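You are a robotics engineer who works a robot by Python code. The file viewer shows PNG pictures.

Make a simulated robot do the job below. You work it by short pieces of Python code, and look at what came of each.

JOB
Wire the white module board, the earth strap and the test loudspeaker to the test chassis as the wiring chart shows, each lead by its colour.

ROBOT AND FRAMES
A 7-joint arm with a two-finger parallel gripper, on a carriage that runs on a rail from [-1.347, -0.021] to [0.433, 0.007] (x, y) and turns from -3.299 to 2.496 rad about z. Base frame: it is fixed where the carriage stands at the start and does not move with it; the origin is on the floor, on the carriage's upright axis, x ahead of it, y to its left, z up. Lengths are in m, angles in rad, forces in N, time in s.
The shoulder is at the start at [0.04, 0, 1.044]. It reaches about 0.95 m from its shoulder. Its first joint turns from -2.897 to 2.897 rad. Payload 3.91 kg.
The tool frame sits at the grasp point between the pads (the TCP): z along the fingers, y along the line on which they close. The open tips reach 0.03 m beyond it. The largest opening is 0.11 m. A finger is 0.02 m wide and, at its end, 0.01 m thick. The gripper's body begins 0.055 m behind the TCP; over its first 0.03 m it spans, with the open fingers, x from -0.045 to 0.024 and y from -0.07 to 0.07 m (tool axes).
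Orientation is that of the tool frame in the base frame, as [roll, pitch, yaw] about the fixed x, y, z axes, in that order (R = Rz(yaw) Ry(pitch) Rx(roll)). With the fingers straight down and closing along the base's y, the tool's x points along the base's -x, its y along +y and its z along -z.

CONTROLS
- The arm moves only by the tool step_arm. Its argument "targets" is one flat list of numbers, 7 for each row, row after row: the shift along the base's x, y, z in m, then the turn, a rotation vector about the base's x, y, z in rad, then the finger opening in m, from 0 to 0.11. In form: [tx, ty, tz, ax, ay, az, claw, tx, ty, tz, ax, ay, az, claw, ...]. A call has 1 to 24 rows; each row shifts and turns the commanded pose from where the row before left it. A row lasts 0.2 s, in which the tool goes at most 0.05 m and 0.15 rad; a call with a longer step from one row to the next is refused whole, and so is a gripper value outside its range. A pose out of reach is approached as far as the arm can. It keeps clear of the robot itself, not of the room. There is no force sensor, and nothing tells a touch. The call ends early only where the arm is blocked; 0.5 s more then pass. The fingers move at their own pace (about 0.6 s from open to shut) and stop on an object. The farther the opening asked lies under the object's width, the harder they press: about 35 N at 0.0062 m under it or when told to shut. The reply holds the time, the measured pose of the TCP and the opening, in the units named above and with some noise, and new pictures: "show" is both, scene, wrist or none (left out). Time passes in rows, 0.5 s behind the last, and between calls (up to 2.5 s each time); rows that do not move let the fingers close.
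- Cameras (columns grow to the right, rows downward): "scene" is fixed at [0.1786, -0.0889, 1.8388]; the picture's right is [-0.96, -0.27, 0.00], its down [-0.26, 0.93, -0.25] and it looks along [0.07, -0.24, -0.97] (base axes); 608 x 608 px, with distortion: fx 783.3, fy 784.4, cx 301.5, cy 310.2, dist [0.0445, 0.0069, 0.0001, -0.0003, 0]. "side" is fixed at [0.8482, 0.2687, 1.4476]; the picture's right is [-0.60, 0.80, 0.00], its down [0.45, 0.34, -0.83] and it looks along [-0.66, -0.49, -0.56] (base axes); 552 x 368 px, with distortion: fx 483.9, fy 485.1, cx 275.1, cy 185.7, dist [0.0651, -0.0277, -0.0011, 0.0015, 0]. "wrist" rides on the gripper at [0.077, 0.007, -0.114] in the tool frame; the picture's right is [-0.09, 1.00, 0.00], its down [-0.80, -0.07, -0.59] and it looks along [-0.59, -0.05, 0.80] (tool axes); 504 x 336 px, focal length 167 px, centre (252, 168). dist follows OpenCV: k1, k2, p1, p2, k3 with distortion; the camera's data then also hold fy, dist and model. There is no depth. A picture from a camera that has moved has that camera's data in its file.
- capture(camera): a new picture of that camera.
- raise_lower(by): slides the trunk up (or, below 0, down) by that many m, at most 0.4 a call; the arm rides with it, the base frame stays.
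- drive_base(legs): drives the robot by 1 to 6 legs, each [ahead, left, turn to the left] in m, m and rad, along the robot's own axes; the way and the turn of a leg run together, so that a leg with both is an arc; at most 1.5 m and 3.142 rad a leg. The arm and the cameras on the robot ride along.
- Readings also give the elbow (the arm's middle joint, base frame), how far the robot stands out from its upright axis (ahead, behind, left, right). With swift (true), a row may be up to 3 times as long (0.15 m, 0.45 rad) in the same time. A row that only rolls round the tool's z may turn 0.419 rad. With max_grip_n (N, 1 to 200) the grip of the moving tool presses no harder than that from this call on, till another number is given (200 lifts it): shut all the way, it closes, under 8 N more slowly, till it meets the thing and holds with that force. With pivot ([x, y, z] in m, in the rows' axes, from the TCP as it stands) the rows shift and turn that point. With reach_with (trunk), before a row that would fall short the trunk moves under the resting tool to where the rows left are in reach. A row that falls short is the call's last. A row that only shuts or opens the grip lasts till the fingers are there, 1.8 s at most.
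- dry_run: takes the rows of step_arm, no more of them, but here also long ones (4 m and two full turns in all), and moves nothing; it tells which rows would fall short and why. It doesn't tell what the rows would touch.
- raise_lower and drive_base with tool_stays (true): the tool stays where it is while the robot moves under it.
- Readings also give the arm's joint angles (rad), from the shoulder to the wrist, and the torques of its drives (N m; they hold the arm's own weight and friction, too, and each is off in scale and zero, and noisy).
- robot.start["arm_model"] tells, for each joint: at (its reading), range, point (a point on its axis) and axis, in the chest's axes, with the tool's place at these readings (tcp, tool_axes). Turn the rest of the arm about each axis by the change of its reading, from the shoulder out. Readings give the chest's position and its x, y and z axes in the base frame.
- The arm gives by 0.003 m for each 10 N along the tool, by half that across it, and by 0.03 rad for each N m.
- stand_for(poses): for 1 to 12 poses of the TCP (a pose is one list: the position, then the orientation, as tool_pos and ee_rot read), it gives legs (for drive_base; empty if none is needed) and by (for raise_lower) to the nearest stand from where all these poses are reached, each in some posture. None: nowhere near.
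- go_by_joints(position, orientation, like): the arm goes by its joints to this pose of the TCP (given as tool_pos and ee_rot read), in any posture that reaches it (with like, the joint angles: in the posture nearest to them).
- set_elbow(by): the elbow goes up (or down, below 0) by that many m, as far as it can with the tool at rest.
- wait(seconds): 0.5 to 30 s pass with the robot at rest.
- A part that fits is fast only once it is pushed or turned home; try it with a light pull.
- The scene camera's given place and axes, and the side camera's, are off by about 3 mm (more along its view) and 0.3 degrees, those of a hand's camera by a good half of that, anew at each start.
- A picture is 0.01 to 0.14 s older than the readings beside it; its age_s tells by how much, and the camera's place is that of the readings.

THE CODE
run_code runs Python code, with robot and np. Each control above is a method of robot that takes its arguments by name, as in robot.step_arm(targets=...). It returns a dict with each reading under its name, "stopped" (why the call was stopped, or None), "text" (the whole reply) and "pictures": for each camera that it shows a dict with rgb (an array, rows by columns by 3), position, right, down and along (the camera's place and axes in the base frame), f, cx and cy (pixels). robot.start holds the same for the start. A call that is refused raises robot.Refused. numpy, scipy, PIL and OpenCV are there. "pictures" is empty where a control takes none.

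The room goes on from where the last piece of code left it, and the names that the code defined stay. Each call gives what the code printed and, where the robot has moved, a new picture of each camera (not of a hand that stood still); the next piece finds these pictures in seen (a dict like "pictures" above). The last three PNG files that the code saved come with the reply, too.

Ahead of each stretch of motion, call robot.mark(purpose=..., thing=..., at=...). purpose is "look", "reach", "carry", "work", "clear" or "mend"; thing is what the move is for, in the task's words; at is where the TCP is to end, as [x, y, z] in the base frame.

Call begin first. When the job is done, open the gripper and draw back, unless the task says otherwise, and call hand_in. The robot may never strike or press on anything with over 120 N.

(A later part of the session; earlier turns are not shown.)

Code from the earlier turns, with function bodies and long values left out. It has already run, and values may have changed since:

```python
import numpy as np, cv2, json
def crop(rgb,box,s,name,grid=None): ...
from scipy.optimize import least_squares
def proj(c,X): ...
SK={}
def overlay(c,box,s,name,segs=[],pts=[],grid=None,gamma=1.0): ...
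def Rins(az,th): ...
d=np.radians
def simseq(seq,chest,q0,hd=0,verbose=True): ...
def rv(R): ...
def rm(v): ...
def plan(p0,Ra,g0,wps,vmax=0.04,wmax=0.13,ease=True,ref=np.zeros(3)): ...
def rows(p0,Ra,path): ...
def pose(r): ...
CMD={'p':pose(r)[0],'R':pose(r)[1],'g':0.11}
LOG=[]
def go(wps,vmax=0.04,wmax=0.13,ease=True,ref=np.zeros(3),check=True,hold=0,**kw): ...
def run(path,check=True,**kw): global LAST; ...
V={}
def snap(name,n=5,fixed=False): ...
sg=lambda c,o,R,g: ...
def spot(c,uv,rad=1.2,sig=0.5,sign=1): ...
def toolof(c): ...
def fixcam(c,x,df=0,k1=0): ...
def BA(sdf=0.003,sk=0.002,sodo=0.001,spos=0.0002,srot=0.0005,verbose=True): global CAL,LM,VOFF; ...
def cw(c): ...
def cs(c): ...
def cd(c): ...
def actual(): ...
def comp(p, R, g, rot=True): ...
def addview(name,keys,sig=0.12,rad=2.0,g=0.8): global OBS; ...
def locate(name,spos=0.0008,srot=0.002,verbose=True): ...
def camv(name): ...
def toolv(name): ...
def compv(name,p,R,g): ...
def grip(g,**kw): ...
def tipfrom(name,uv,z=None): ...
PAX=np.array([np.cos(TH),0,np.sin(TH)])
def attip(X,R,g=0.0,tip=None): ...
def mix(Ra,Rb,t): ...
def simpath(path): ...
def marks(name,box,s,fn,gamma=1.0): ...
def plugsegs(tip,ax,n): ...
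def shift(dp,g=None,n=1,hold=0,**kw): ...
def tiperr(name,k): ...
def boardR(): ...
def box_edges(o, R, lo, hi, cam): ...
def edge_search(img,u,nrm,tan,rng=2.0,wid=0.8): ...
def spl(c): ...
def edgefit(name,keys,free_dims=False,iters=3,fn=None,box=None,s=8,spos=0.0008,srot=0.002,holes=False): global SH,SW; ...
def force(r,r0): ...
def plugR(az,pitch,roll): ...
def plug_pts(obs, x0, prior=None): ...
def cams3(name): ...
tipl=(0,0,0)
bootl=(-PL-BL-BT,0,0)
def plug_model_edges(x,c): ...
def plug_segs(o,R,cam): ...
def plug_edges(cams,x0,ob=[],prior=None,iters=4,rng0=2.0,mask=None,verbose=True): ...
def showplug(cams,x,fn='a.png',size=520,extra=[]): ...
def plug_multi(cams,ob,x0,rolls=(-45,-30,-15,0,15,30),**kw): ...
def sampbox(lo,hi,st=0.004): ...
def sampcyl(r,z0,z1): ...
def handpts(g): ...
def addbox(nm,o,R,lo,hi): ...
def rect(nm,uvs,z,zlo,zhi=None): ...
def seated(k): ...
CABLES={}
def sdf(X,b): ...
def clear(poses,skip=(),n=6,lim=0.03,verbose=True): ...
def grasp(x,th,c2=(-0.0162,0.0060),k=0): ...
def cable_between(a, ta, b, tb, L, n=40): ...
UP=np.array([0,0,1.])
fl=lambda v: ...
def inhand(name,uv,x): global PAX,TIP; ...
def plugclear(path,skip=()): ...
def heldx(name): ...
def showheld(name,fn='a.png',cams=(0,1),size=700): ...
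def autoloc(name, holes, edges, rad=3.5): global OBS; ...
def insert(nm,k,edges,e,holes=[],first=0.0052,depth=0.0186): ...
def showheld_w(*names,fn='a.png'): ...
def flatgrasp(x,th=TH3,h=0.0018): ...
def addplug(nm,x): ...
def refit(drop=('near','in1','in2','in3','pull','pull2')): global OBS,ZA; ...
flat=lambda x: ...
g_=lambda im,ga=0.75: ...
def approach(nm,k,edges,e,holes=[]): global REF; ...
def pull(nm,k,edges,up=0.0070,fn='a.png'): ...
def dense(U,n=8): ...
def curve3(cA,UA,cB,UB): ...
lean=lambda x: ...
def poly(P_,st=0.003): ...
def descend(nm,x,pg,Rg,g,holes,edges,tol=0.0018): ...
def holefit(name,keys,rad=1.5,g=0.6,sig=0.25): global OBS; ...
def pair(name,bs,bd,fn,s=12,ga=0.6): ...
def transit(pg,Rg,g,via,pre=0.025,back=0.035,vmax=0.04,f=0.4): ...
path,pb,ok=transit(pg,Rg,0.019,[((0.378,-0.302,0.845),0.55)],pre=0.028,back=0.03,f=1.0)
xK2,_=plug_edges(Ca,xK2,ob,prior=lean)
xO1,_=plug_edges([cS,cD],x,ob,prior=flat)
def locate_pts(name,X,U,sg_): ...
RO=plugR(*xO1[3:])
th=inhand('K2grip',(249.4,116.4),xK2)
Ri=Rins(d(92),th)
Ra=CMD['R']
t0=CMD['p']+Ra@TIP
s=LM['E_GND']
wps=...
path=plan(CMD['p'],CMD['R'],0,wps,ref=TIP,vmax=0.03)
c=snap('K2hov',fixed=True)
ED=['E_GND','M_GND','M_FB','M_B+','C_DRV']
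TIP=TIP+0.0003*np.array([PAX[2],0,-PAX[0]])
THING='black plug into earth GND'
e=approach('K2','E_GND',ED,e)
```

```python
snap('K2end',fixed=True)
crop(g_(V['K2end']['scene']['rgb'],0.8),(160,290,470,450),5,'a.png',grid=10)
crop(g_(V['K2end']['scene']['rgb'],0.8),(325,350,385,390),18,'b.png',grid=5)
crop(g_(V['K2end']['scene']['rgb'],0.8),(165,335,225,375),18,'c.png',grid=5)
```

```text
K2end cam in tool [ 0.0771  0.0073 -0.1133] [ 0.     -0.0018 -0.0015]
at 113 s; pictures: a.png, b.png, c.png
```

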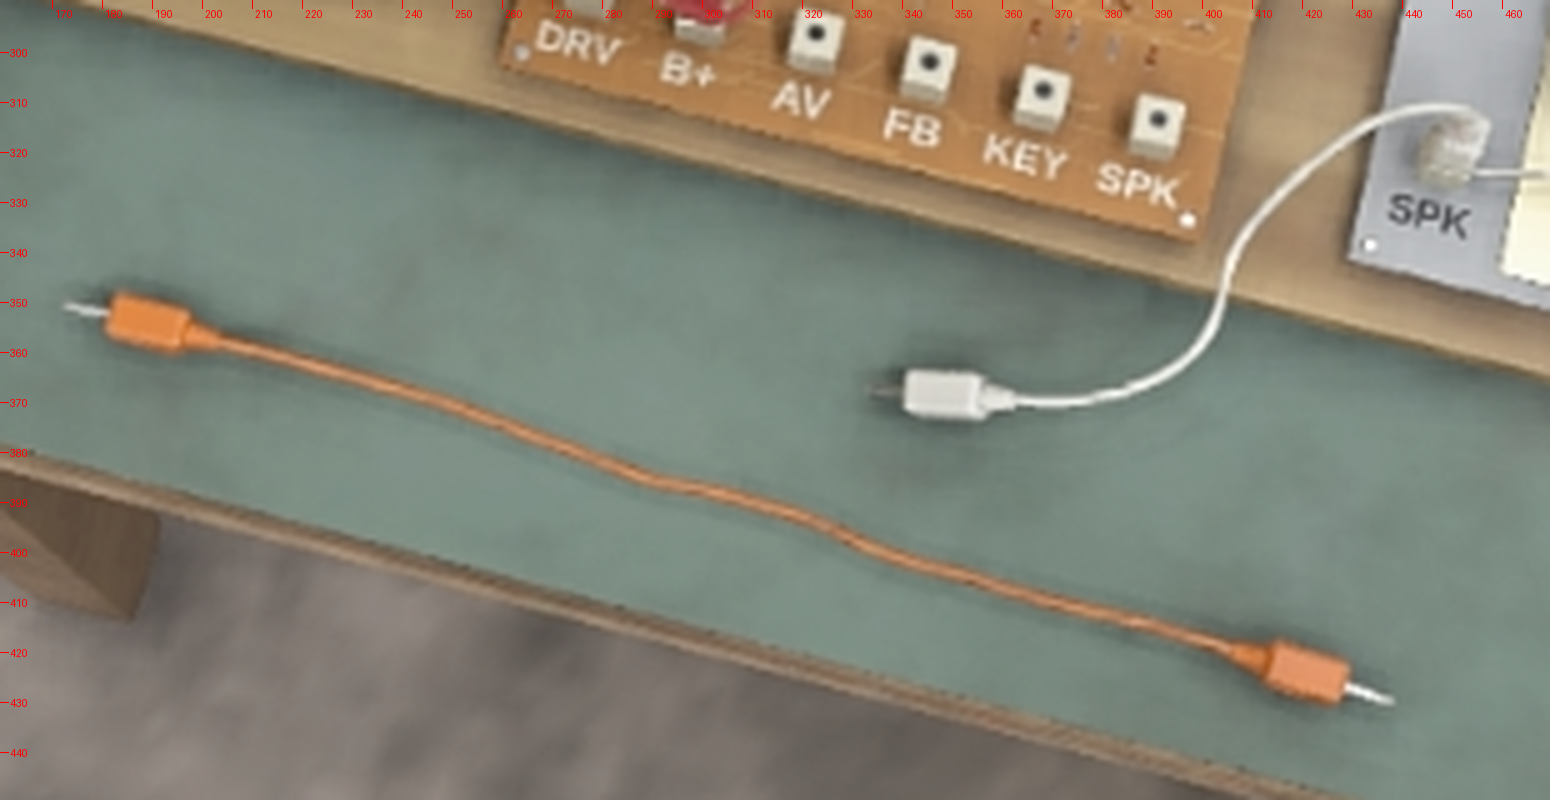

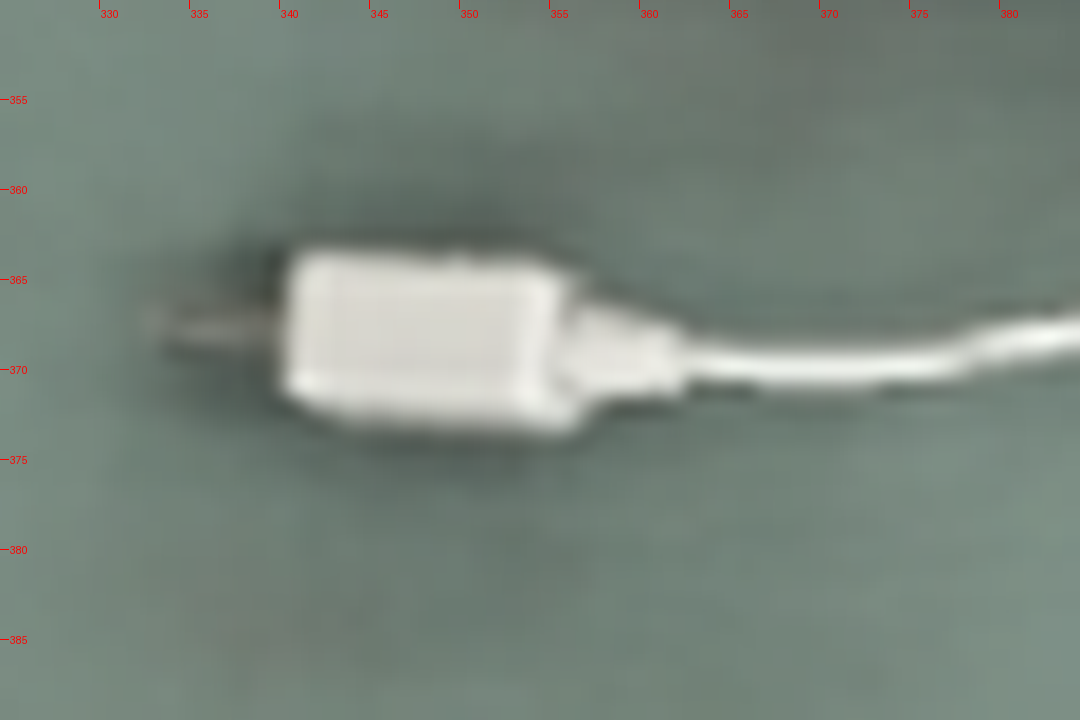

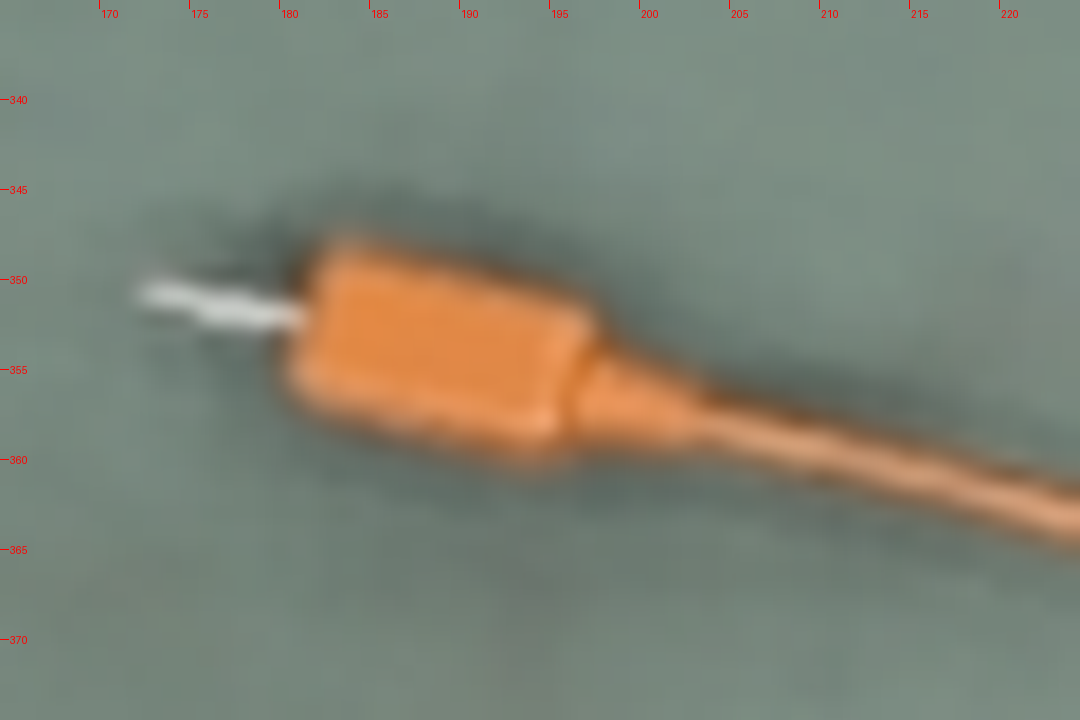

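```python
names=[n for n in V if 'side' in V[n]]
print(names)
Xw=np.array([0.172,-0.29,0.77])
from PIL import Image
ims=[]
for n in names[-9:]:
    u=proj(cd(V[n]['side']),Xw); u=np.ravel(u)
    us=np.ravel(proj(cs(V[n]['scene']),Xw))
    a=Image.fromarray(g_(V[n]['side']['rgb'],0.8)).crop((int(u[0])-20,int(u[1])-15,int(u[0])+20,int(u[1])+15)).resize((320,240),Image.LANCZOS)
    b=Image.fromarray(g_(V[n]['scene']['rgb'],0.8)).crop((int(us[0])-20,int(us[1])-15,int(us[0])+20,int(us[1])+15)).resize((320,240),Image.LANCZOS)
    ims.append((a,b))
W=Image.new('RGB',(320*5,240*4))
for i,(a,b) in enumerate(ims):
    W.paste(a,((i%5)*320,(i//5)*480)); W.paste(b,((i%5)*320,(i//5)*480+240))
W.save('a.png'); print(u,us)
for n in list(V)[-22:]:
    try:
        c=camv(n); print(n,np.ravel(proj(c,Xw)).round(0))
    except Exception as ex: print(n,ex)
```

```text
['Y2pre', 'Y2pre2', 'Y2hov', 'Y2near', 'Y2pull', 'Y2pull2', 'Y1pre', 'Y1down', 'Y1grip', 'Y1hov', 'Y1near', 'Y1pull', 'R1pre', 'R1mid', 'R1hov', 'R1near', 'R1pull', 'W2pre', 'W2grip', 'W2mid', 'W2hov', 'W2near', 'W2pull', 'R2pre', 'R2grip', 'R2mid', 'R2hov', 'R2near', 'R2pull', 'K1pre', 'K1grip', 'K1hov', 'K1near', 'K1pull', 'K2pre', 'K2down', 'K2grip', 'K2hov', 'K2near', 'K2pull', 'K2end']
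[255.40479708 213.29123458] [343.4190888 369.2481754]
R2near [-194.   66.]
R2in1 [-198.   74.]
R2in2 [-199.   91.]
R2pull [-200.   89.]
K1pre [313. 467.]
K1down [312. 516.]
K1grip [312. 516.]
K1hov [-157.   44.]
K1near [-171.   59.]
K1near2 [-168.   62.]
K1in1 [-164.   71.]
K1in2 [-164.   89.]
K1pull [-163.   88.]
K2pre [175. 138.]
K2down [169. 148.]
K2grip [169. 147.]
K2hov [-570.   -9.]
K2near [-566.   20.]
K2in1 [-556.   36.]
K2in2 [-548.   67.]
K2pull [-544.   66.]
K2end [-534.   70.]
at 113 s; pictures: a.png
```

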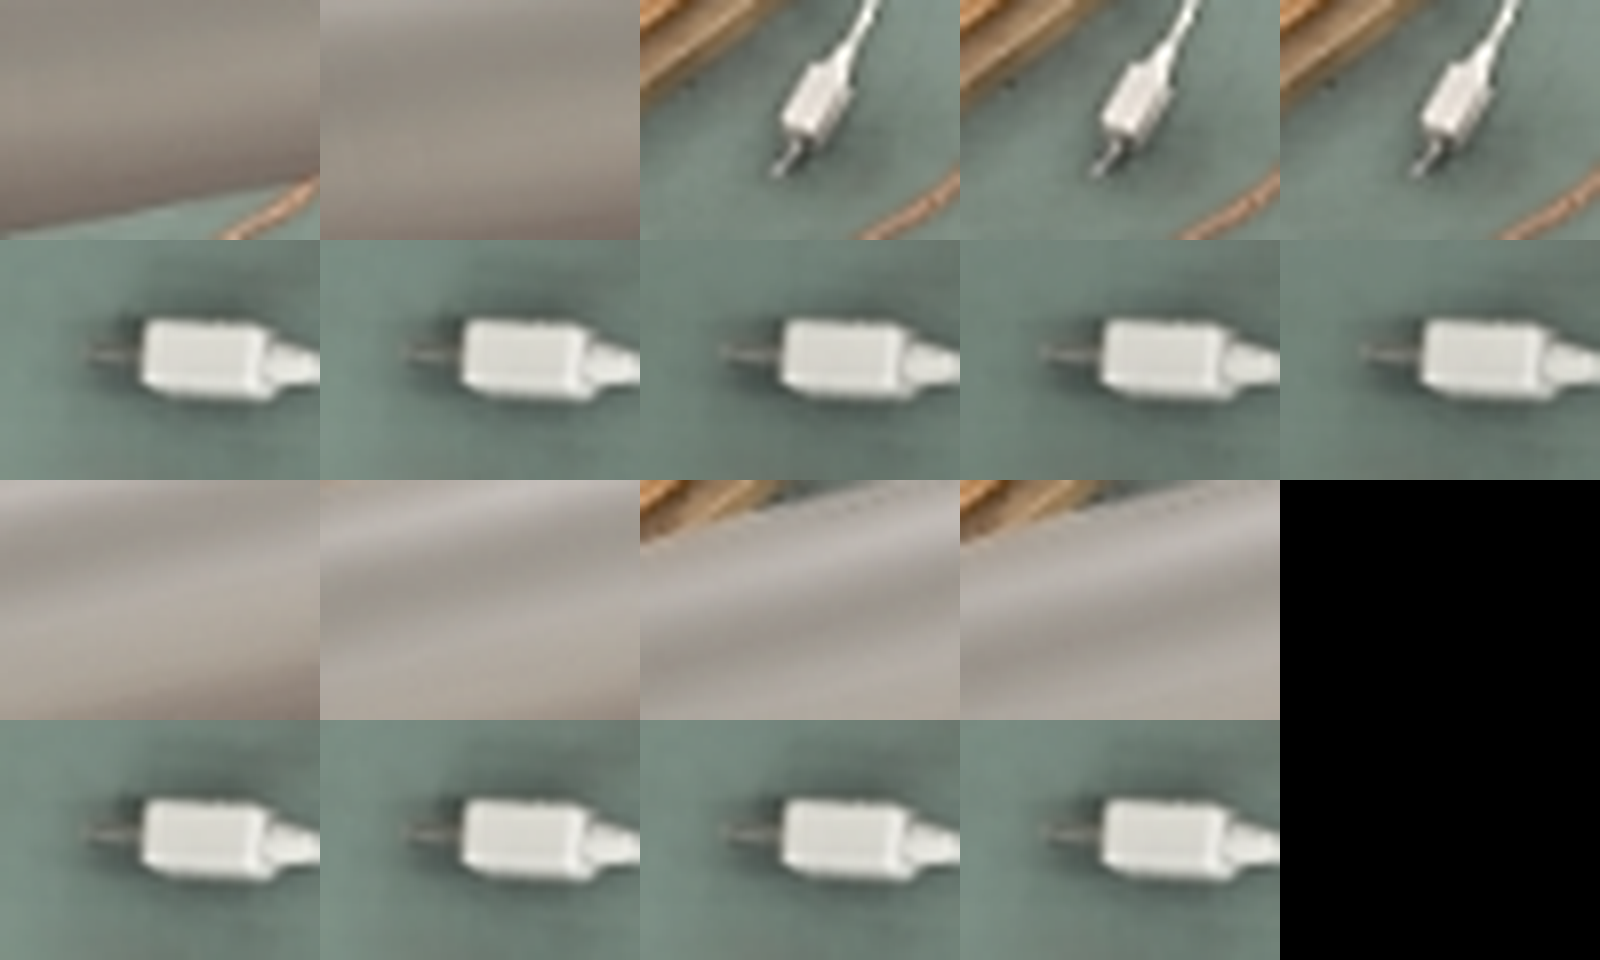

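```python
crop(g_(V['K2pre']['side']['rgb'],0.9),(235,165,295,230),15,'a.png',grid=5)
im=V['K2pre']['wrist']['rgb'] if 'wrist' in V['K2pre'] else V['K2pre']['rgb']
print(V['K2pre'].keys())
crop(g_(im,0.8),(150,110,210,160),16,'b.png',grid=5)
```

```text
dict_keys(['position', 'right', 'down', 'along', 'f', 'cx', 'cy', 'age_s', 'rgb', 'flt', 'tool', 'cmd', 'g', 'scene', 'side'])
at 113 s; pictures: a.png, b.png
```

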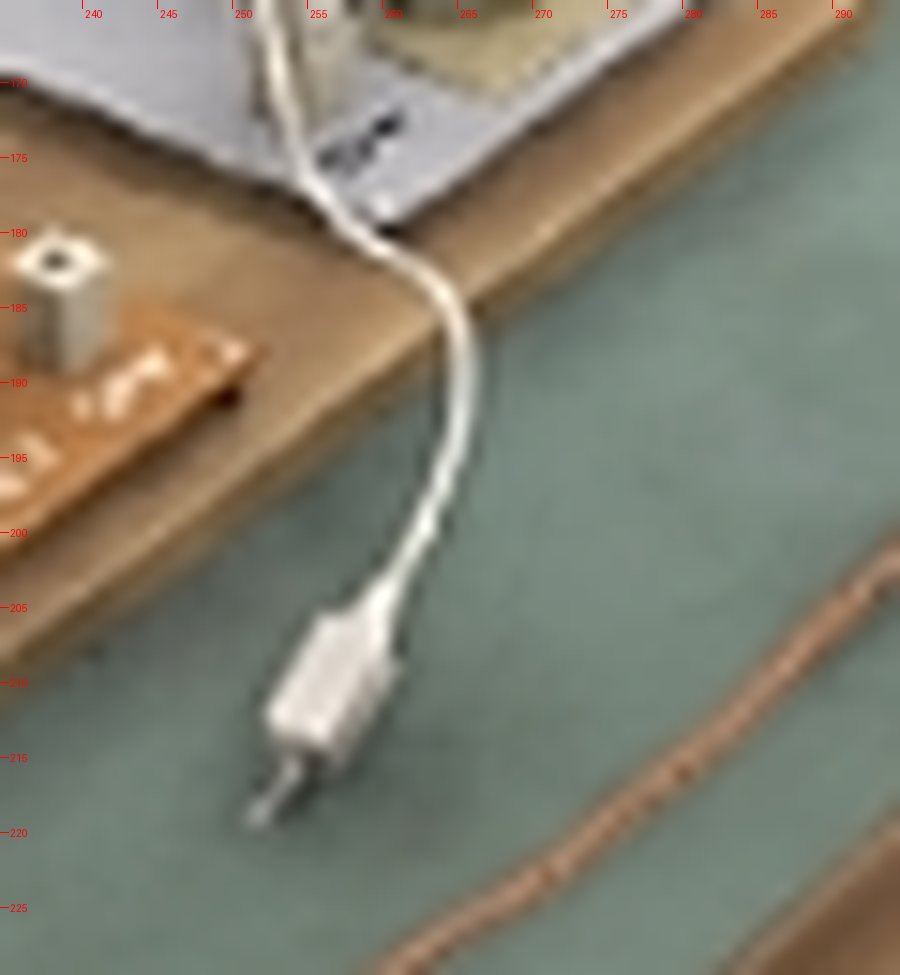

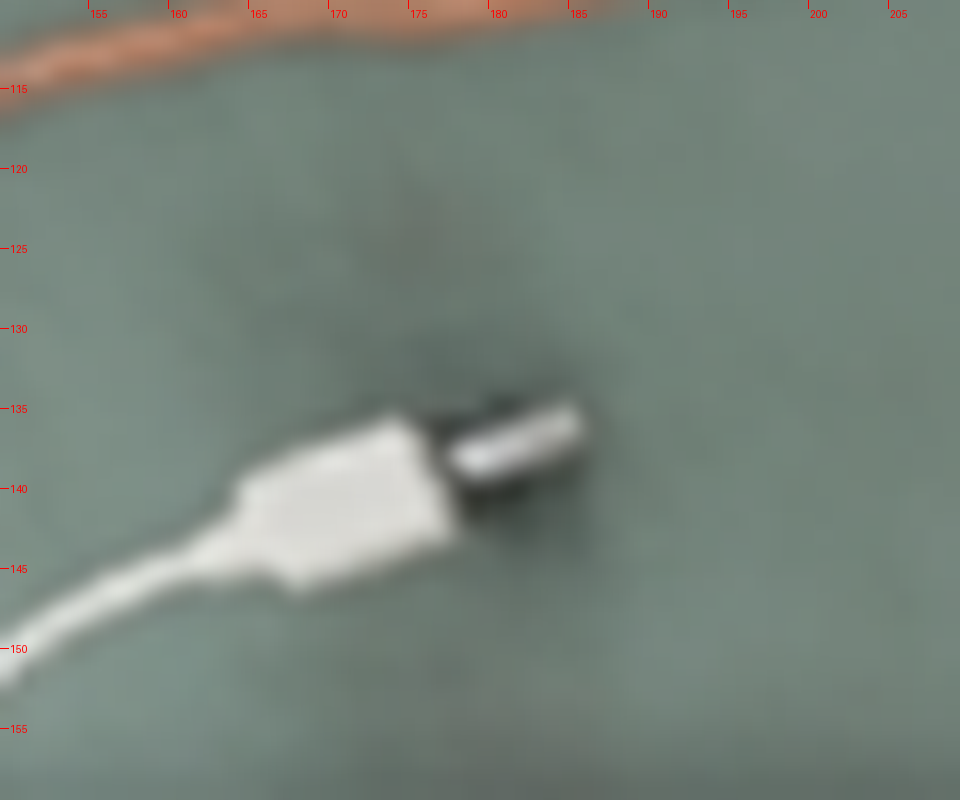

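```python
cams=cams3('K2pre')
ob=[(cams[0],tipl,(185.6,135.7),0.7),(cams[0],bootl,(160.8,144.6),1.5),(cams[1],tipl,(332.6,367.4),0.7),(cams[1],bootl,(362.3,369.5),0.8),(cams[2],tipl,(251.4,219.2),0.6),(cams[2],bootl,(260.3,203.2),0.8)]
x0=np.array([0.188,-0.289,0.762,d(12),d(15),0])
x1=plug_pts(ob,x0,lean)
res=plug_multi(cams,ob,x1,rolls=(-30,-15,0,15,30),prior=lean,rng0=2)
print(res)
```

```text
pts fit [ 0.1874 -0.2904  0.7609] [ 5.8 28.   0. ] res [-0.6 -0.  -0.2 -0.1 -0.2 -0.2  0.3 -0.2 -0.4  0.9  0.3 -0.3 -0.2  0.5  0.  -0.1]
pts fit [ 0.1872 -0.2904  0.7606] [ 5.7 28.5  0. ] res [-0.4 -0.  -0.3 -0.1 -0.1 -0.2  0.3 -0.2 -0.4  1.   0.3 -0.3 -0.   0.   0. ]
edge fit tip [ 0.187  -0.2906  0.7605] az,pitch,roll [ 6.7 25.5 -8.8] n 63 score 38.1 sd [0.4 0.4 0.5] [0.9 1.8 1.7]
edge fit tip [ 0.187  -0.2906  0.7605] az,pitch,roll [ 6.7 25.5 -8.8] n 63 score 38.5 sd [0.4 0.4 0.5] [0.9 1.8 1.7]
edge fit tip [ 0.187  -0.2905  0.7605] az,pitch,roll [ 6.7 25.5 -8.7] n 63 score 38.4 sd [0.4 0.4 0.5] [0.9 1.8 1.7]
edge fit tip [ 0.187  -0.2905  0.7605] az,pitch,roll [ 6.7 25.4 -8.6] n 63 score 38.0 sd [0.4 0.4 0.5] [0.9 1.8 1.7]
edge fit tip [ 0.187  -0.2905  0.7605] az,pitch,roll [ 6.7 25.4 -8.6] n 63 score 37.4 sd [0.4 0.4 0.5] [0.9 1.8 1.7]
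[ 0.18702819 -0.29055412  0.7604607   0.11659921  0.44435171 -0.15288531]
at 113 s; pictures: none, as the robot has not moved
```

```python
xW1=res
showplug(cams,xW1,'a.png')
CABLES['black']=cable_between(LM['M_GND']+[0,0,0.032],UP,LM['E_GND']+[0,0,0.032],UP,0.13) if False else poly([LM['M_GND']+[0,0,0.032],LM['M_GND']+[0.008,0,0.052],(LM['M_GND']+LM['E_GND'])/2+[0,-0.003,0.065],LM['E_GND']+[-0.008,0,0.052],LM['E_GND']+[0,0,0.032]])
pg,Rg=grasp(xW1,d(38),(-0.0166,0.007))
print(pg,Rg.round(3))
clear([(pg,Rg,0.022)])
# white cable triangulation
def tri2(a,b,name='K2pre'):
    c1=cs(V[name]['scene']); c2=cd(V[name]['side'])
    from scipy.optimize import least_squares
    r=least_squares(lambda X: np.r_[np.ravel(proj(c1,X))-a,np.ravel(proj(c2,X))-b],[0.1,-0.3,0.8])
    return r.x,r.fun
crop(g_(V['K2pre']['side']['rgb'],0.9),(225,130,295,230),10,'b.png',grid=5)
```

```text
[ 0.15841015 -0.29015204  0.80077194] [[ 0.956  0.18   0.234]
 [ 0.206 -0.974 -0.093]
 [ 0.211  0.138 -0.968]]
  clear mm: f-/table 7.5@0, f+/table 11.9@0, f+/wood 24.9@0
at 113 s; pictures: a.png, b.png
```

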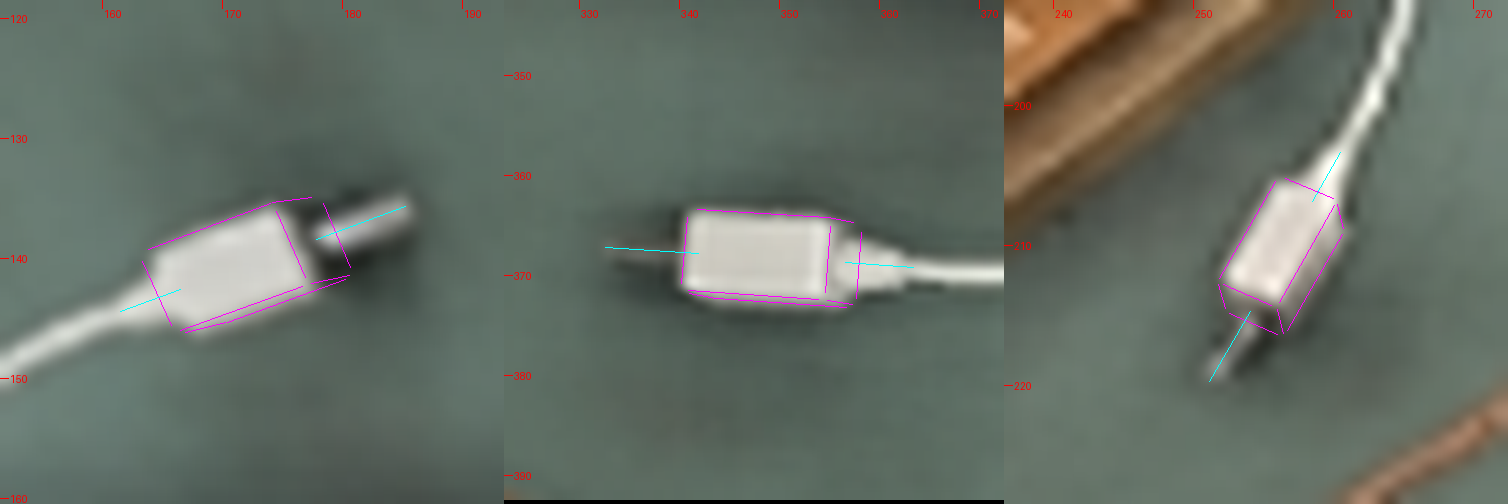

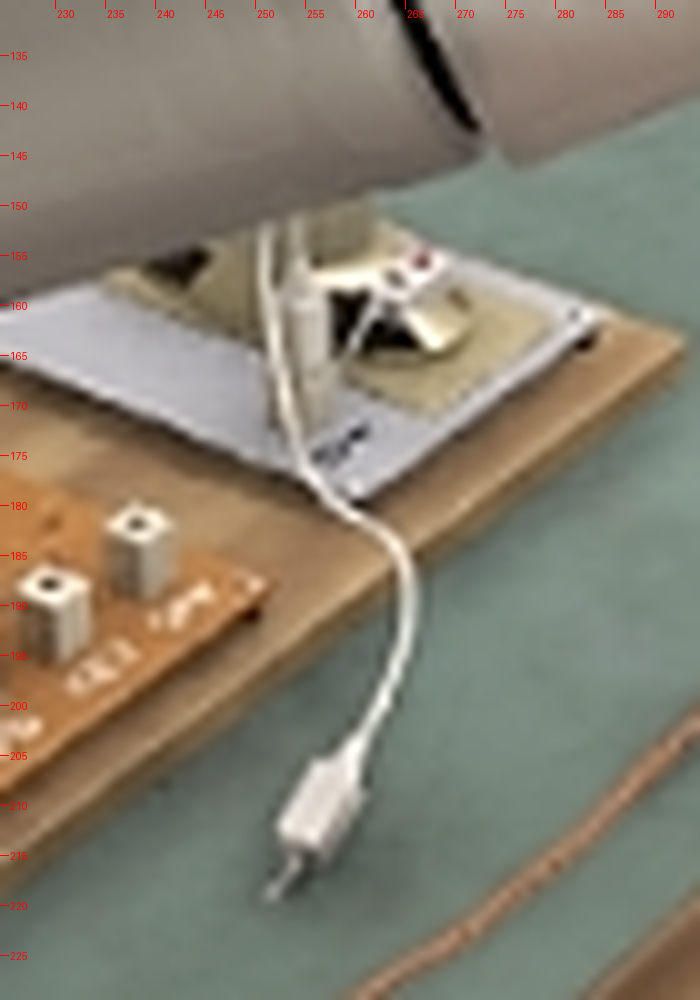

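```python
CABLES['white']=poly([xW1[:3]+plugR(xW1)@np.array([-0.046,0,0]) if plugR(xW1).shape==(3,3) else 0,(0.12,-0.303,0.792),(0.10,-0.33,0.803),(0.092,-0.36,0.825),(0.07,-0.387,0.855),(0.052,-0.39,0.85),(0.05,-0.39,0.83)])
print(CABLES['white'][0])
path,pb,ok=transit(pg,Rg,0.022,[((0.42,-0.305,0.86),0.3),((0.26,-0.29,0.85),0.78)],pre=0.025,back=0.035,f=1.0)
print(ok,pb)
```

```text
Traceback (most recent call last):
  File "code90", line 1, in <module>
    CABLES['white']=poly([xW1[:3]+plugR(xW1)@np.array([-0.046,0,0]) if plugR(xW1).shape==(3,3) else 0,(0.12,-0.303,0.792),(0.10,-0.33,0.803),(0.092,-0.36,0.825),(0.07,-0.387,0.855),(0.052,-0.39,0.85),(0.05,-0.39,0.83)])
                                                                       ~~~~~^^^^^
TypeError: plugR() missing 2 required positional arguments: 'pitch' and 'roll'
at 113 s; pictures: none, as the robot has not moved
```

```python
CABLES['white']=poly([xW1[:3]+plugR(*xW1[3:])@np.array([-0.046,0,0]),(0.12,-0.303,0.792),(0.10,-0.33,0.803),(0.092,-0.36,0.825),(0.07,-0.387,0.855),(0.052,-0.39,0.85),(0.05,-0.39,0.83)])
print(CABLES['white'][0])
path,pb,ok=transit(pg,Rg,0.022,[((0.42,-0.305,0.86),0.3),((0.26,-0.29,0.85),0.78)],pre=0.025,back=0.035,f=1.0)
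print(ok,pb)
```

```text
[ 0.14577728 -0.29538586  0.78023484]
16 rows
  clear mm: f-/plug@E_GND 9.6@0, f+/plug@E_GND 11.2@0, f-/black 14.5@0, f-/white 17.3@15, f+/white 17.3@15, f+/black 18.0@0
sim end q [ 0.04  0.74 -0.86  2.29  1.53  0.61  0.83] max step 0.14 min|q6| 0.59 err 0.0
every row is in reach
True [ 0.49470204 -0.33305915  0.85349599]
at 113 s; pictures: scene, wrist, side
```

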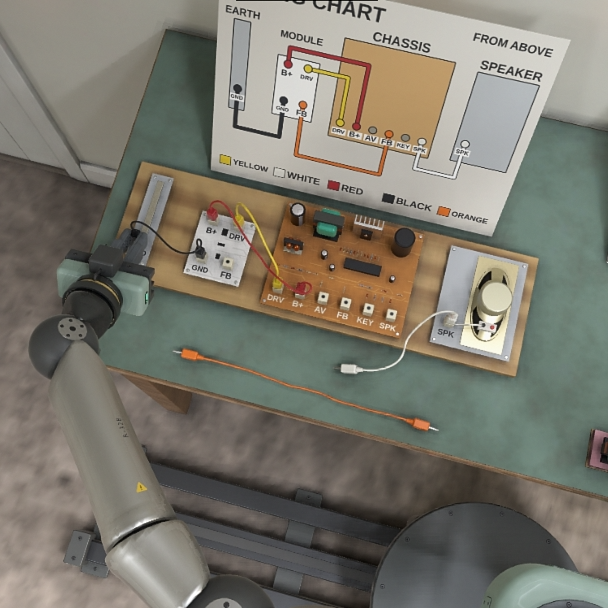

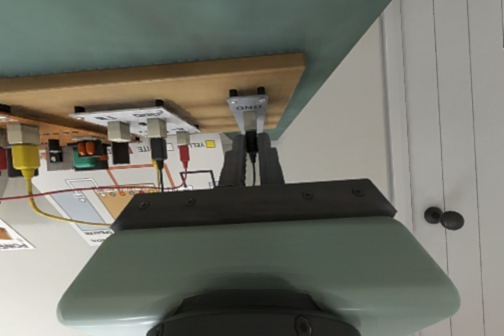

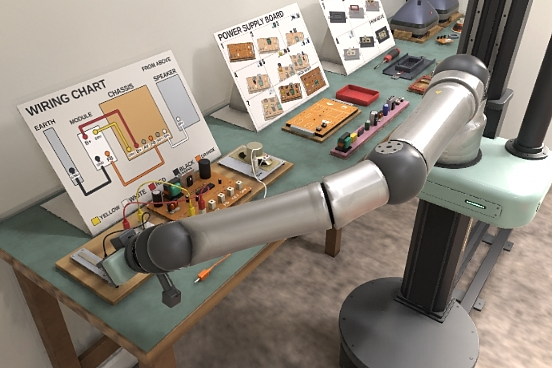

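```python
robot.mark(purpose='clear',thing='black plug in earth GND',at=fl(pb))
grip(0.021)
robot.mark(purpose='reach',thing='loose white plug',at=fl(pg))
run(path)
snap('W1pre',fixed=True)
c=camv('W1pre')
for k in ['C_SPK','C_KEY','C_FB','C_AV','C_B+','C_DRV','M_FB','M_GND','S_SPK']:
    print(k,np.ravel(proj(c,LM[k])).round(0))
showplug(cams3('W1pre'),xW1,'a.png')
```

```text
t 113.4 rows 1 tcp [ 0.4962 -0.3599  0.829 ] err mm [ 0.5  1.5 -1. ] rot err [ 0.0006  0.0045 -0.0049] g 0.0208 stopped None
  q [-0.18, 1.583, -1.293, 0.988, 0.517, 0.777, 1.236] tau [0.67, -28.04, -7.65, -1.8, -0.53, -0.15, -0.03] elbow [0.2188, 0.0297, 1.0304] chest [-0.2014, -0.0043, 1.0436]
t 117.1 rows 16 tcp [ 0.1531 -0.287   0.8246] err mm [ 0.5  0.8 -0.4] rot err [ 0.002  -0.0024  0.0007] g 0.0237 stopped None
  q [0.005, 0.771, -0.902, 2.285, 1.552, 0.653, 0.827] tau [1.36, -15.27, -4.66, -4.01, 0.18, 0.31, 0.0] elbow [0.1186, -0.0357, 1.2986] chest [-0.2014, -0.0043, 1.0435]
W1pre cam in tool [ 0.0774  0.0066 -0.1133] [ 0.0015 -0.0029 -0.0012]
C_SPK [327. 177.]
C_KEY [335. 148.]
C_FB [345. 116.]
C_AV [356.  77.]
C_B+ [369.  32.]
C_DRV [385. -23.]
M_FB [ 463. -205.]
M_GND [ 511. -351.]
S_SPK [320. 232.]
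at 117 s; pictures: scene, wrist, side, a.png
```

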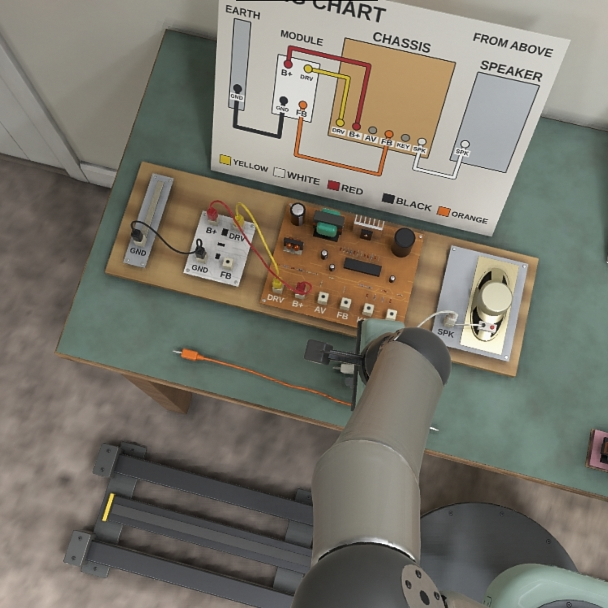

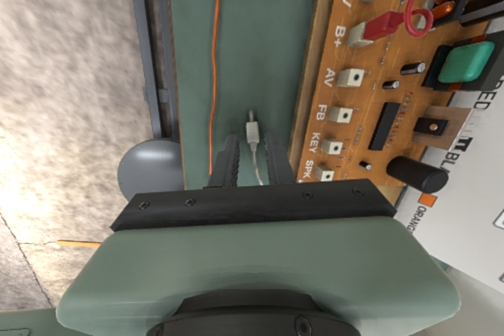

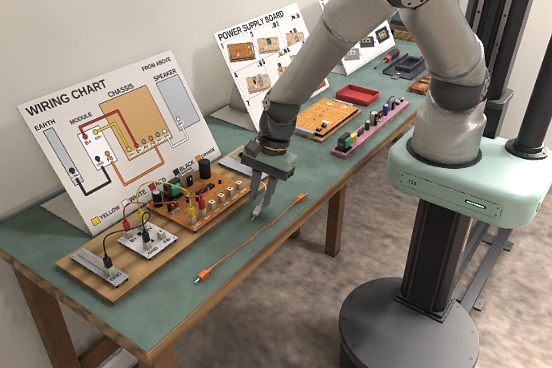

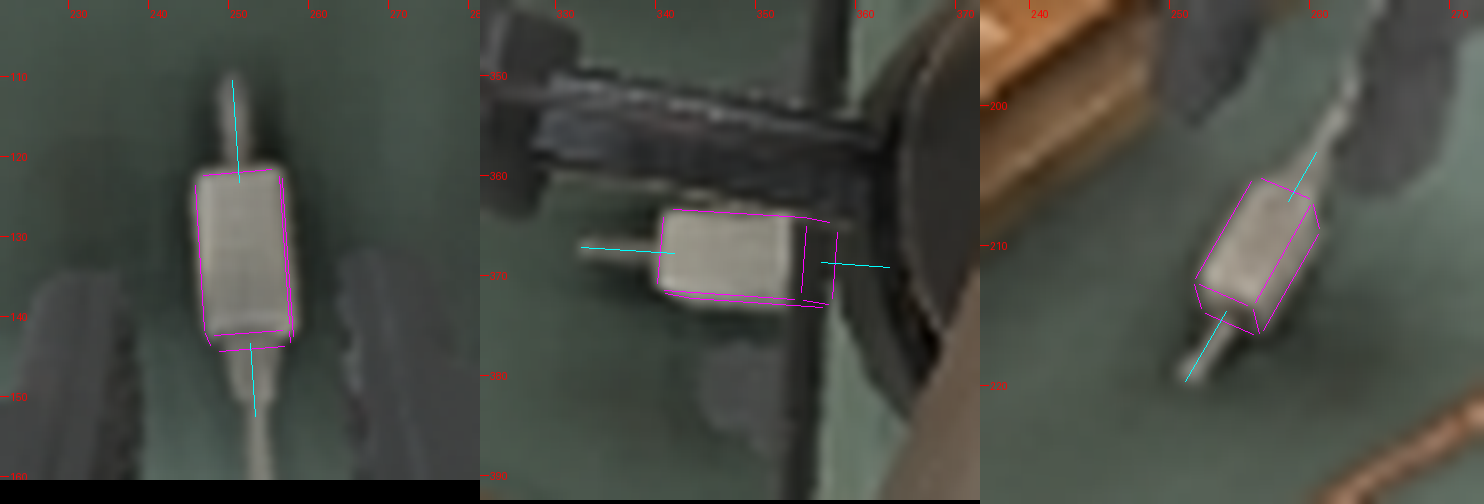

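```python
HO=['C_KEY','C_FB','C_AV']; EG=['C_KEY','C_FB','C_AV']
autoloc('W1pre',HO,EG)
camsW=[camv('W1pre')]+cams
ob2=ob+[(camsW[0],tipl,(250.4,109.7),0.5),(camsW[0],bootl,(253.2,150.5),1.0)]
xW1,sc=plug_edges(camsW,xW1,ob2,prior=lean)
showplug(camsW[:1]+camsW[2:],xW1,'a.png')
pg,Rg=grasp(xW1,d(38),(-0.0166,0.007)); print(pg)
clear([(pg,Rg,0.022)])
```

```text
W1pre offset [-0.1  0.5 -0.1  0.3  0.1 -0.5] rms px 0.04 3
W1pre edges 73 med|r| 0.12 offset [ 0.   0.6 -0.4 -0.6  0.  -1.6] dims [12.54 16.79]
edge fit tip [ 0.1875 -0.2906  0.7605] az,pitch,roll [  7.   24.6 -11.6] n 91 score 54.7 sd [0.3 0.3 0.5] [0.6 1.5 1.2]
[ 0.15803575 -0.28924961  0.80021716]
  clear mm: f-/table 6.2@0, f-/white 11.6@0, f+/white 12.0@0, f+/table 12.1@0, f+/wood 24.7@0
at 117 s; pictures: a.png
```

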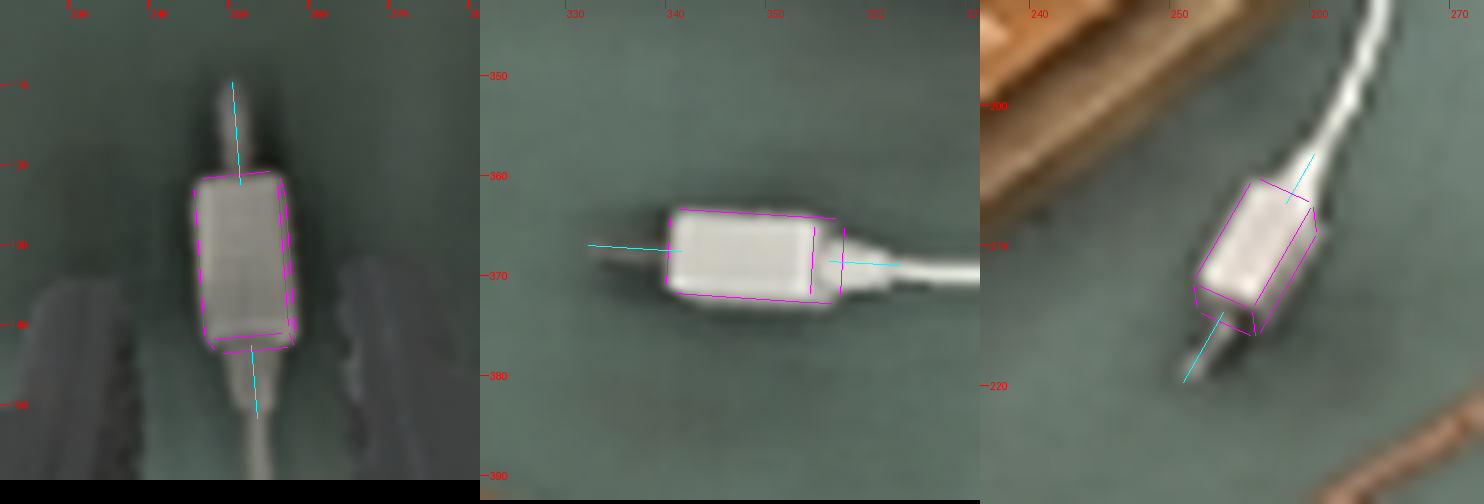

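```python
xW1[5]=d(-10)
pg,Rg=grasp(xW1,d(38),(-0.0166,0.007))
robot.mark(purpose='reach',thing='loose white plug',at=fl(pg))
descend('W1',xW1,pg,Rg,0.022,HO,EG,tol=0.002)
```

```text
clear mm: f-/table 6.7@0, f-/white 11.6@0, f+/table 11.8@0, f+/white 12.0@0, f+/wood 24.7@0
t 118.2 rows 4 tcp [ 0.1592 -0.2882  0.8002] err mm [ 0.2  1.  -0.6] rot err [-0.0007  0.0034  0.005 ] g 0.0224 stopped None
  q [0.037, 0.829, -0.848, 2.276, 1.688, 0.644, 0.703] tau [0.29, -16.84, -4.3, -3.63, 0.36, 0.17, -0.05] elbow [0.1349, -0.044, 1.2823] chest [-0.2014, -0.0043, 1.0435]
W1down cam in tool [ 0.0773  0.0083 -0.1146] [ 0.0013 -0.0016 -0.0004]
W1down offset [-1.1  0.7  0.2  0.6  1.1 -0.4] rms px 0.04 3
W1down edges 88 med|r| 0.11 offset [-1.   0.8 -0.2 -0.4  0.7 -1.2] dims [12.52 16.78]
tool err mm [0.7 1.1 1.1]
t 118.8 rows 1 tcp [ 0.1591 -0.2881  0.8002] err mm [ 0.1  1.1 -0.6] rot err [-0.0007  0.0034  0.005 ] g 0.0108 stopped None
  q [0.037, 0.829, -0.848, 2.276, 1.688, 0.644, 0.703] tau [1.17, -16.65, -4.19, -3.8, 0.23, 0.22, 0.03] elbow [0.1349, -0.044, 1.2823] chest [-0.2015, -0.0043, 1.0435]
W1grip cam in tool [ 0.0775  0.0082 -0.1146] [ 0.0013 -0.0016 -0.0006]
W1grip offset [-1.2  0.6  0.2  0.6  1.1 -0.1] rms px 0.06 3
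W1grip edges 88 med|r| 0.13 offset [-1.1  0.8 -0.2 -0.1  0.6 -0.7] dims [12.55 16.9 ]
at 119 s; pictures: scene, wrist, side, a.png
```

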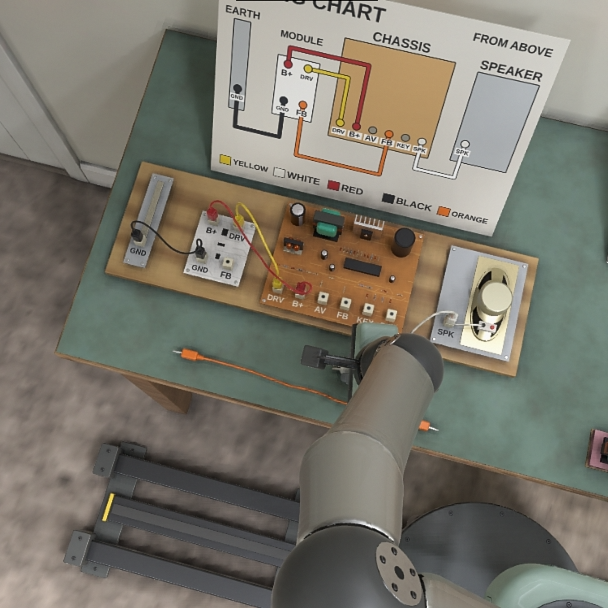

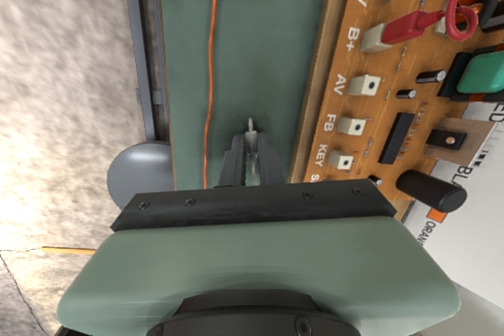

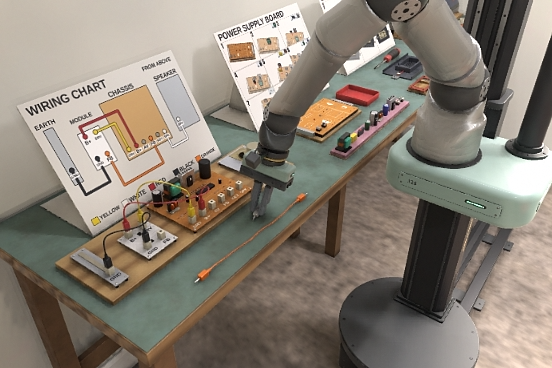

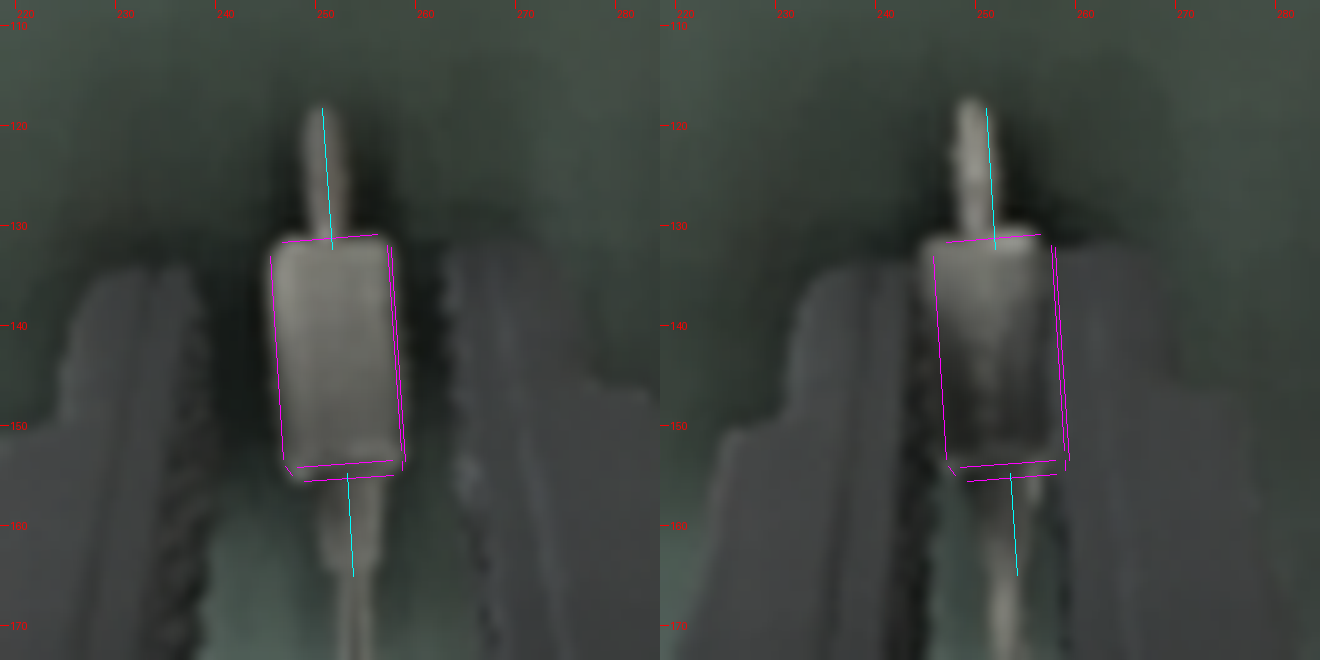

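```python
th=inhand('W1grip',(249.5,117.4),xW1)
k='C_SPK'
Ra=CMD['R'].copy(); Ri=Rins(d(85),th)
X0=CMD['p']+Ra@TIP
wps=[attip(X0+[0,0,0.022],mix(Ra,Ri,0.05)),attip([0.168,-0.318,0.814],mix(Ra,Ri,0.4)),attip([0.138,-0.362,0.822],mix(Ra,Ri,0.88)),attip(LM[k]+[0.0005,0,0.014],Ri)]
path=plan(CMD['p'],CMD['R'],0,wps,ref=TIP,vmax=0.03)
print(len(path))
cw_=CABLES.pop('white')
simpath(path); clear(path); plugclear(path)
```

```text
TIP [ 0.0186 -0.0003  0.0471] theta 37.8 c2 along -0.0173 up 0.0082
14
sim end q [-0.31  0.98 -0.98  2.32  0.88 -0.17  0.49] max step 0.12 min|q6| 0.0 err 0.0
  clear mm: f-/table 25.7@0, f+/table 29.4@0
  plug clear [(np.float64(12.6), 'C_SPK', 13), (np.float64(15.8), 'table', 0), (np.float64(15.9), 'C_SPK', 12), (np.float64(22.1), 'C_SPK', 11)]
at 119 s; pictures: none, as the robot has not moved
```

```python
for az in [40,50,60,70,78,85,92]:
    Ri=Rins(d(az),th)
    wps=[attip(X0+[0,0,0.022],mix(Ra,Ri,0.05)),attip([0.168,-0.318,0.814],mix(Ra,Ri,0.4)),attip([0.138,-0.362,0.822],mix(Ra,Ri,0.88)),attip(LM[k]+[0.0005,0,0.014],Ri)]
    path=plan(CMD['p'],CMD['R'],0,wps,ref=TIP,vmax=0.03)
    print(az,len(path)); simpath(path); clear(path)
print([ (l.get('t'),np.round(l.get('q',[0]),2).tolist()) for l in LOG[-3:]] , LOG[-1].keys())
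```

```text
40 11
sim end q [-0.32  1.4  -1.27  1.85  0.51  0.89  1.47] max step 0.22 min|q6| 0.59 err 0.0
  clear mm: body/red 23.7@10, f-/table 25.9@0, f+/table 29.3@0
50 11
sim end q [-0.39  1.39 -1.27  1.96  0.56  0.71  1.32] max step 0.21 min|q6| 0.58 err 0.0
  clear mm: f-/table 26.6@0, body/red 27.4@10
60 12
sim end q [-0.44  1.35 -1.25  2.07  0.64  0.51  1.14] max step 0.18 min|q6| 0.51 err 0.0
  clear mm: f-/table 25.9@0, f+/table 29.4@0
70 13
sim end q [-0.45  1.27 -1.2   2.18  0.74  0.29  0.92] max step 0.16 min|q6| 0.29 err 0.0
  clear mm: f-/table 25.4@0, f+/table 29.1@0
78 13
sim end q [-0.42  1.15 -1.12  2.26  0.83  0.08  0.7 ] max step 0.14 min|q6| 0.08 err 0.0
  clear mm: f-/table 26.2@0, f+/table 29.9@0
85 14
sim end q [-0.31  0.98 -0.98  2.32  0.88 -0.17  0.49] max step 0.12 min|q6| 0.0 err 0.0
  clear mm: f-/table 25.7@0, f+/table 29.4@0
92 15
sim end q [-0.11  0.8  -0.76  2.38  0.82 -0.42  0.34] max step 0.13 min|q6| 0.02 err 0.0
  clear mm: f-/table 25.2@0, f+/table 29.0@0
Traceback (most recent call last):
  File "code96", line 6, in <module>
    print([ (l.get('t'),np.round(l.get('q',[0]),2).tolist()) for l in LOG[-3:]] , LOG[-1].keys())
             ^^^^^
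AttributeError: 'tuple' object has no attribute 'get'
at 119 s; pictures: none, as the robot has not moved
```

```python
Ri=Rins(d(65),th)
wps=[attip(X0+[0,0,0.022],mix(Ra,Ri,0.05)),attip([0.168,-0.318,0.814],mix(Ra,Ri,0.4)),attip([0.138,-0.362,0.822],mix(Ra,Ri,0.88)),attip(LM[k]+[0.0005,0,0.014],Ri)]
path=plan(CMD['p'],CMD['R'],0,wps,ref=TIP,vmax=0.03)
simpath(path); clear(path); plugclear(path)
THING='white plug into chassis SPK'
robot.mark(purpose='carry',thing=THING,at=fl(path[-1][0]))
run(path)
snap('W1hov',fixed=True)
c=camv('W1hov')
for kk in ['C_SPK','C_KEY','C_FB','C_AV','C_B+','S_SPK']:
    print(kk,np.ravel(proj(c,LM[kk])).round(0))
ED=['C_SPK','C_KEY','C_FB','C_AV','S_SPK']
autoloc('W1hov',[],ED)
e=tiperr('W1hov',k)
showheld('W1hov')
```

```text
sim end q [-0.45  1.32 -1.23  2.13  0.68  0.41  1.04] max step 0.18 min|q6| 0.41 err 0.0
  clear mm: f-/table 26.3@0, f+/table 29.9@0
  plug clear [(np.float64(12.6), 'C_SPK', 11), (np.float64(16.2), 'table', 0), (np.float64(16.6), 'C_SPK', 10), (np.float64(23.3), 'C_SPK', 9)]
t 121.7 rows 12 tcp [ 0.1393 -0.3517  0.8553] err mm [-1.2  1.6 -0.9] rot err [-0.0032  0.0032 -0.0005] g 0.0108 stopped None
  q [-0.454, 1.321, -1.232, 2.128, 0.679, 0.407, 1.047] tau [1.32, -17.61, -8.72, -2.17, -0.26, -0.2, 0.03] elbow [0.1881, 0.1251, 1.1264] chest [-0.2015, -0.0042, 1.0435]
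W1hov cam in tool [ 0.0773  0.0079 -0.1148] [ 0.0002 -0.0004 -0.002 ]
C_SPK [248. 105.]
C_KEY [279.  96.]
C_FB [317.  85.]
C_AV [365.  71.]
C_B+ [427.  53.]
S_SPK [200. 123.]
W1hov edges 141 med|r| 0.19 offset [-1.6  0.8  0.4  0.8 -2.9  0.2] dims [12.63 16.91]
W1hov tip-socket mm [-0.16  1.66 14.24] axis [-0.0045 -0.003  -1.    ]
at 122 s; pictures: scene, wrist, side, a.png
```

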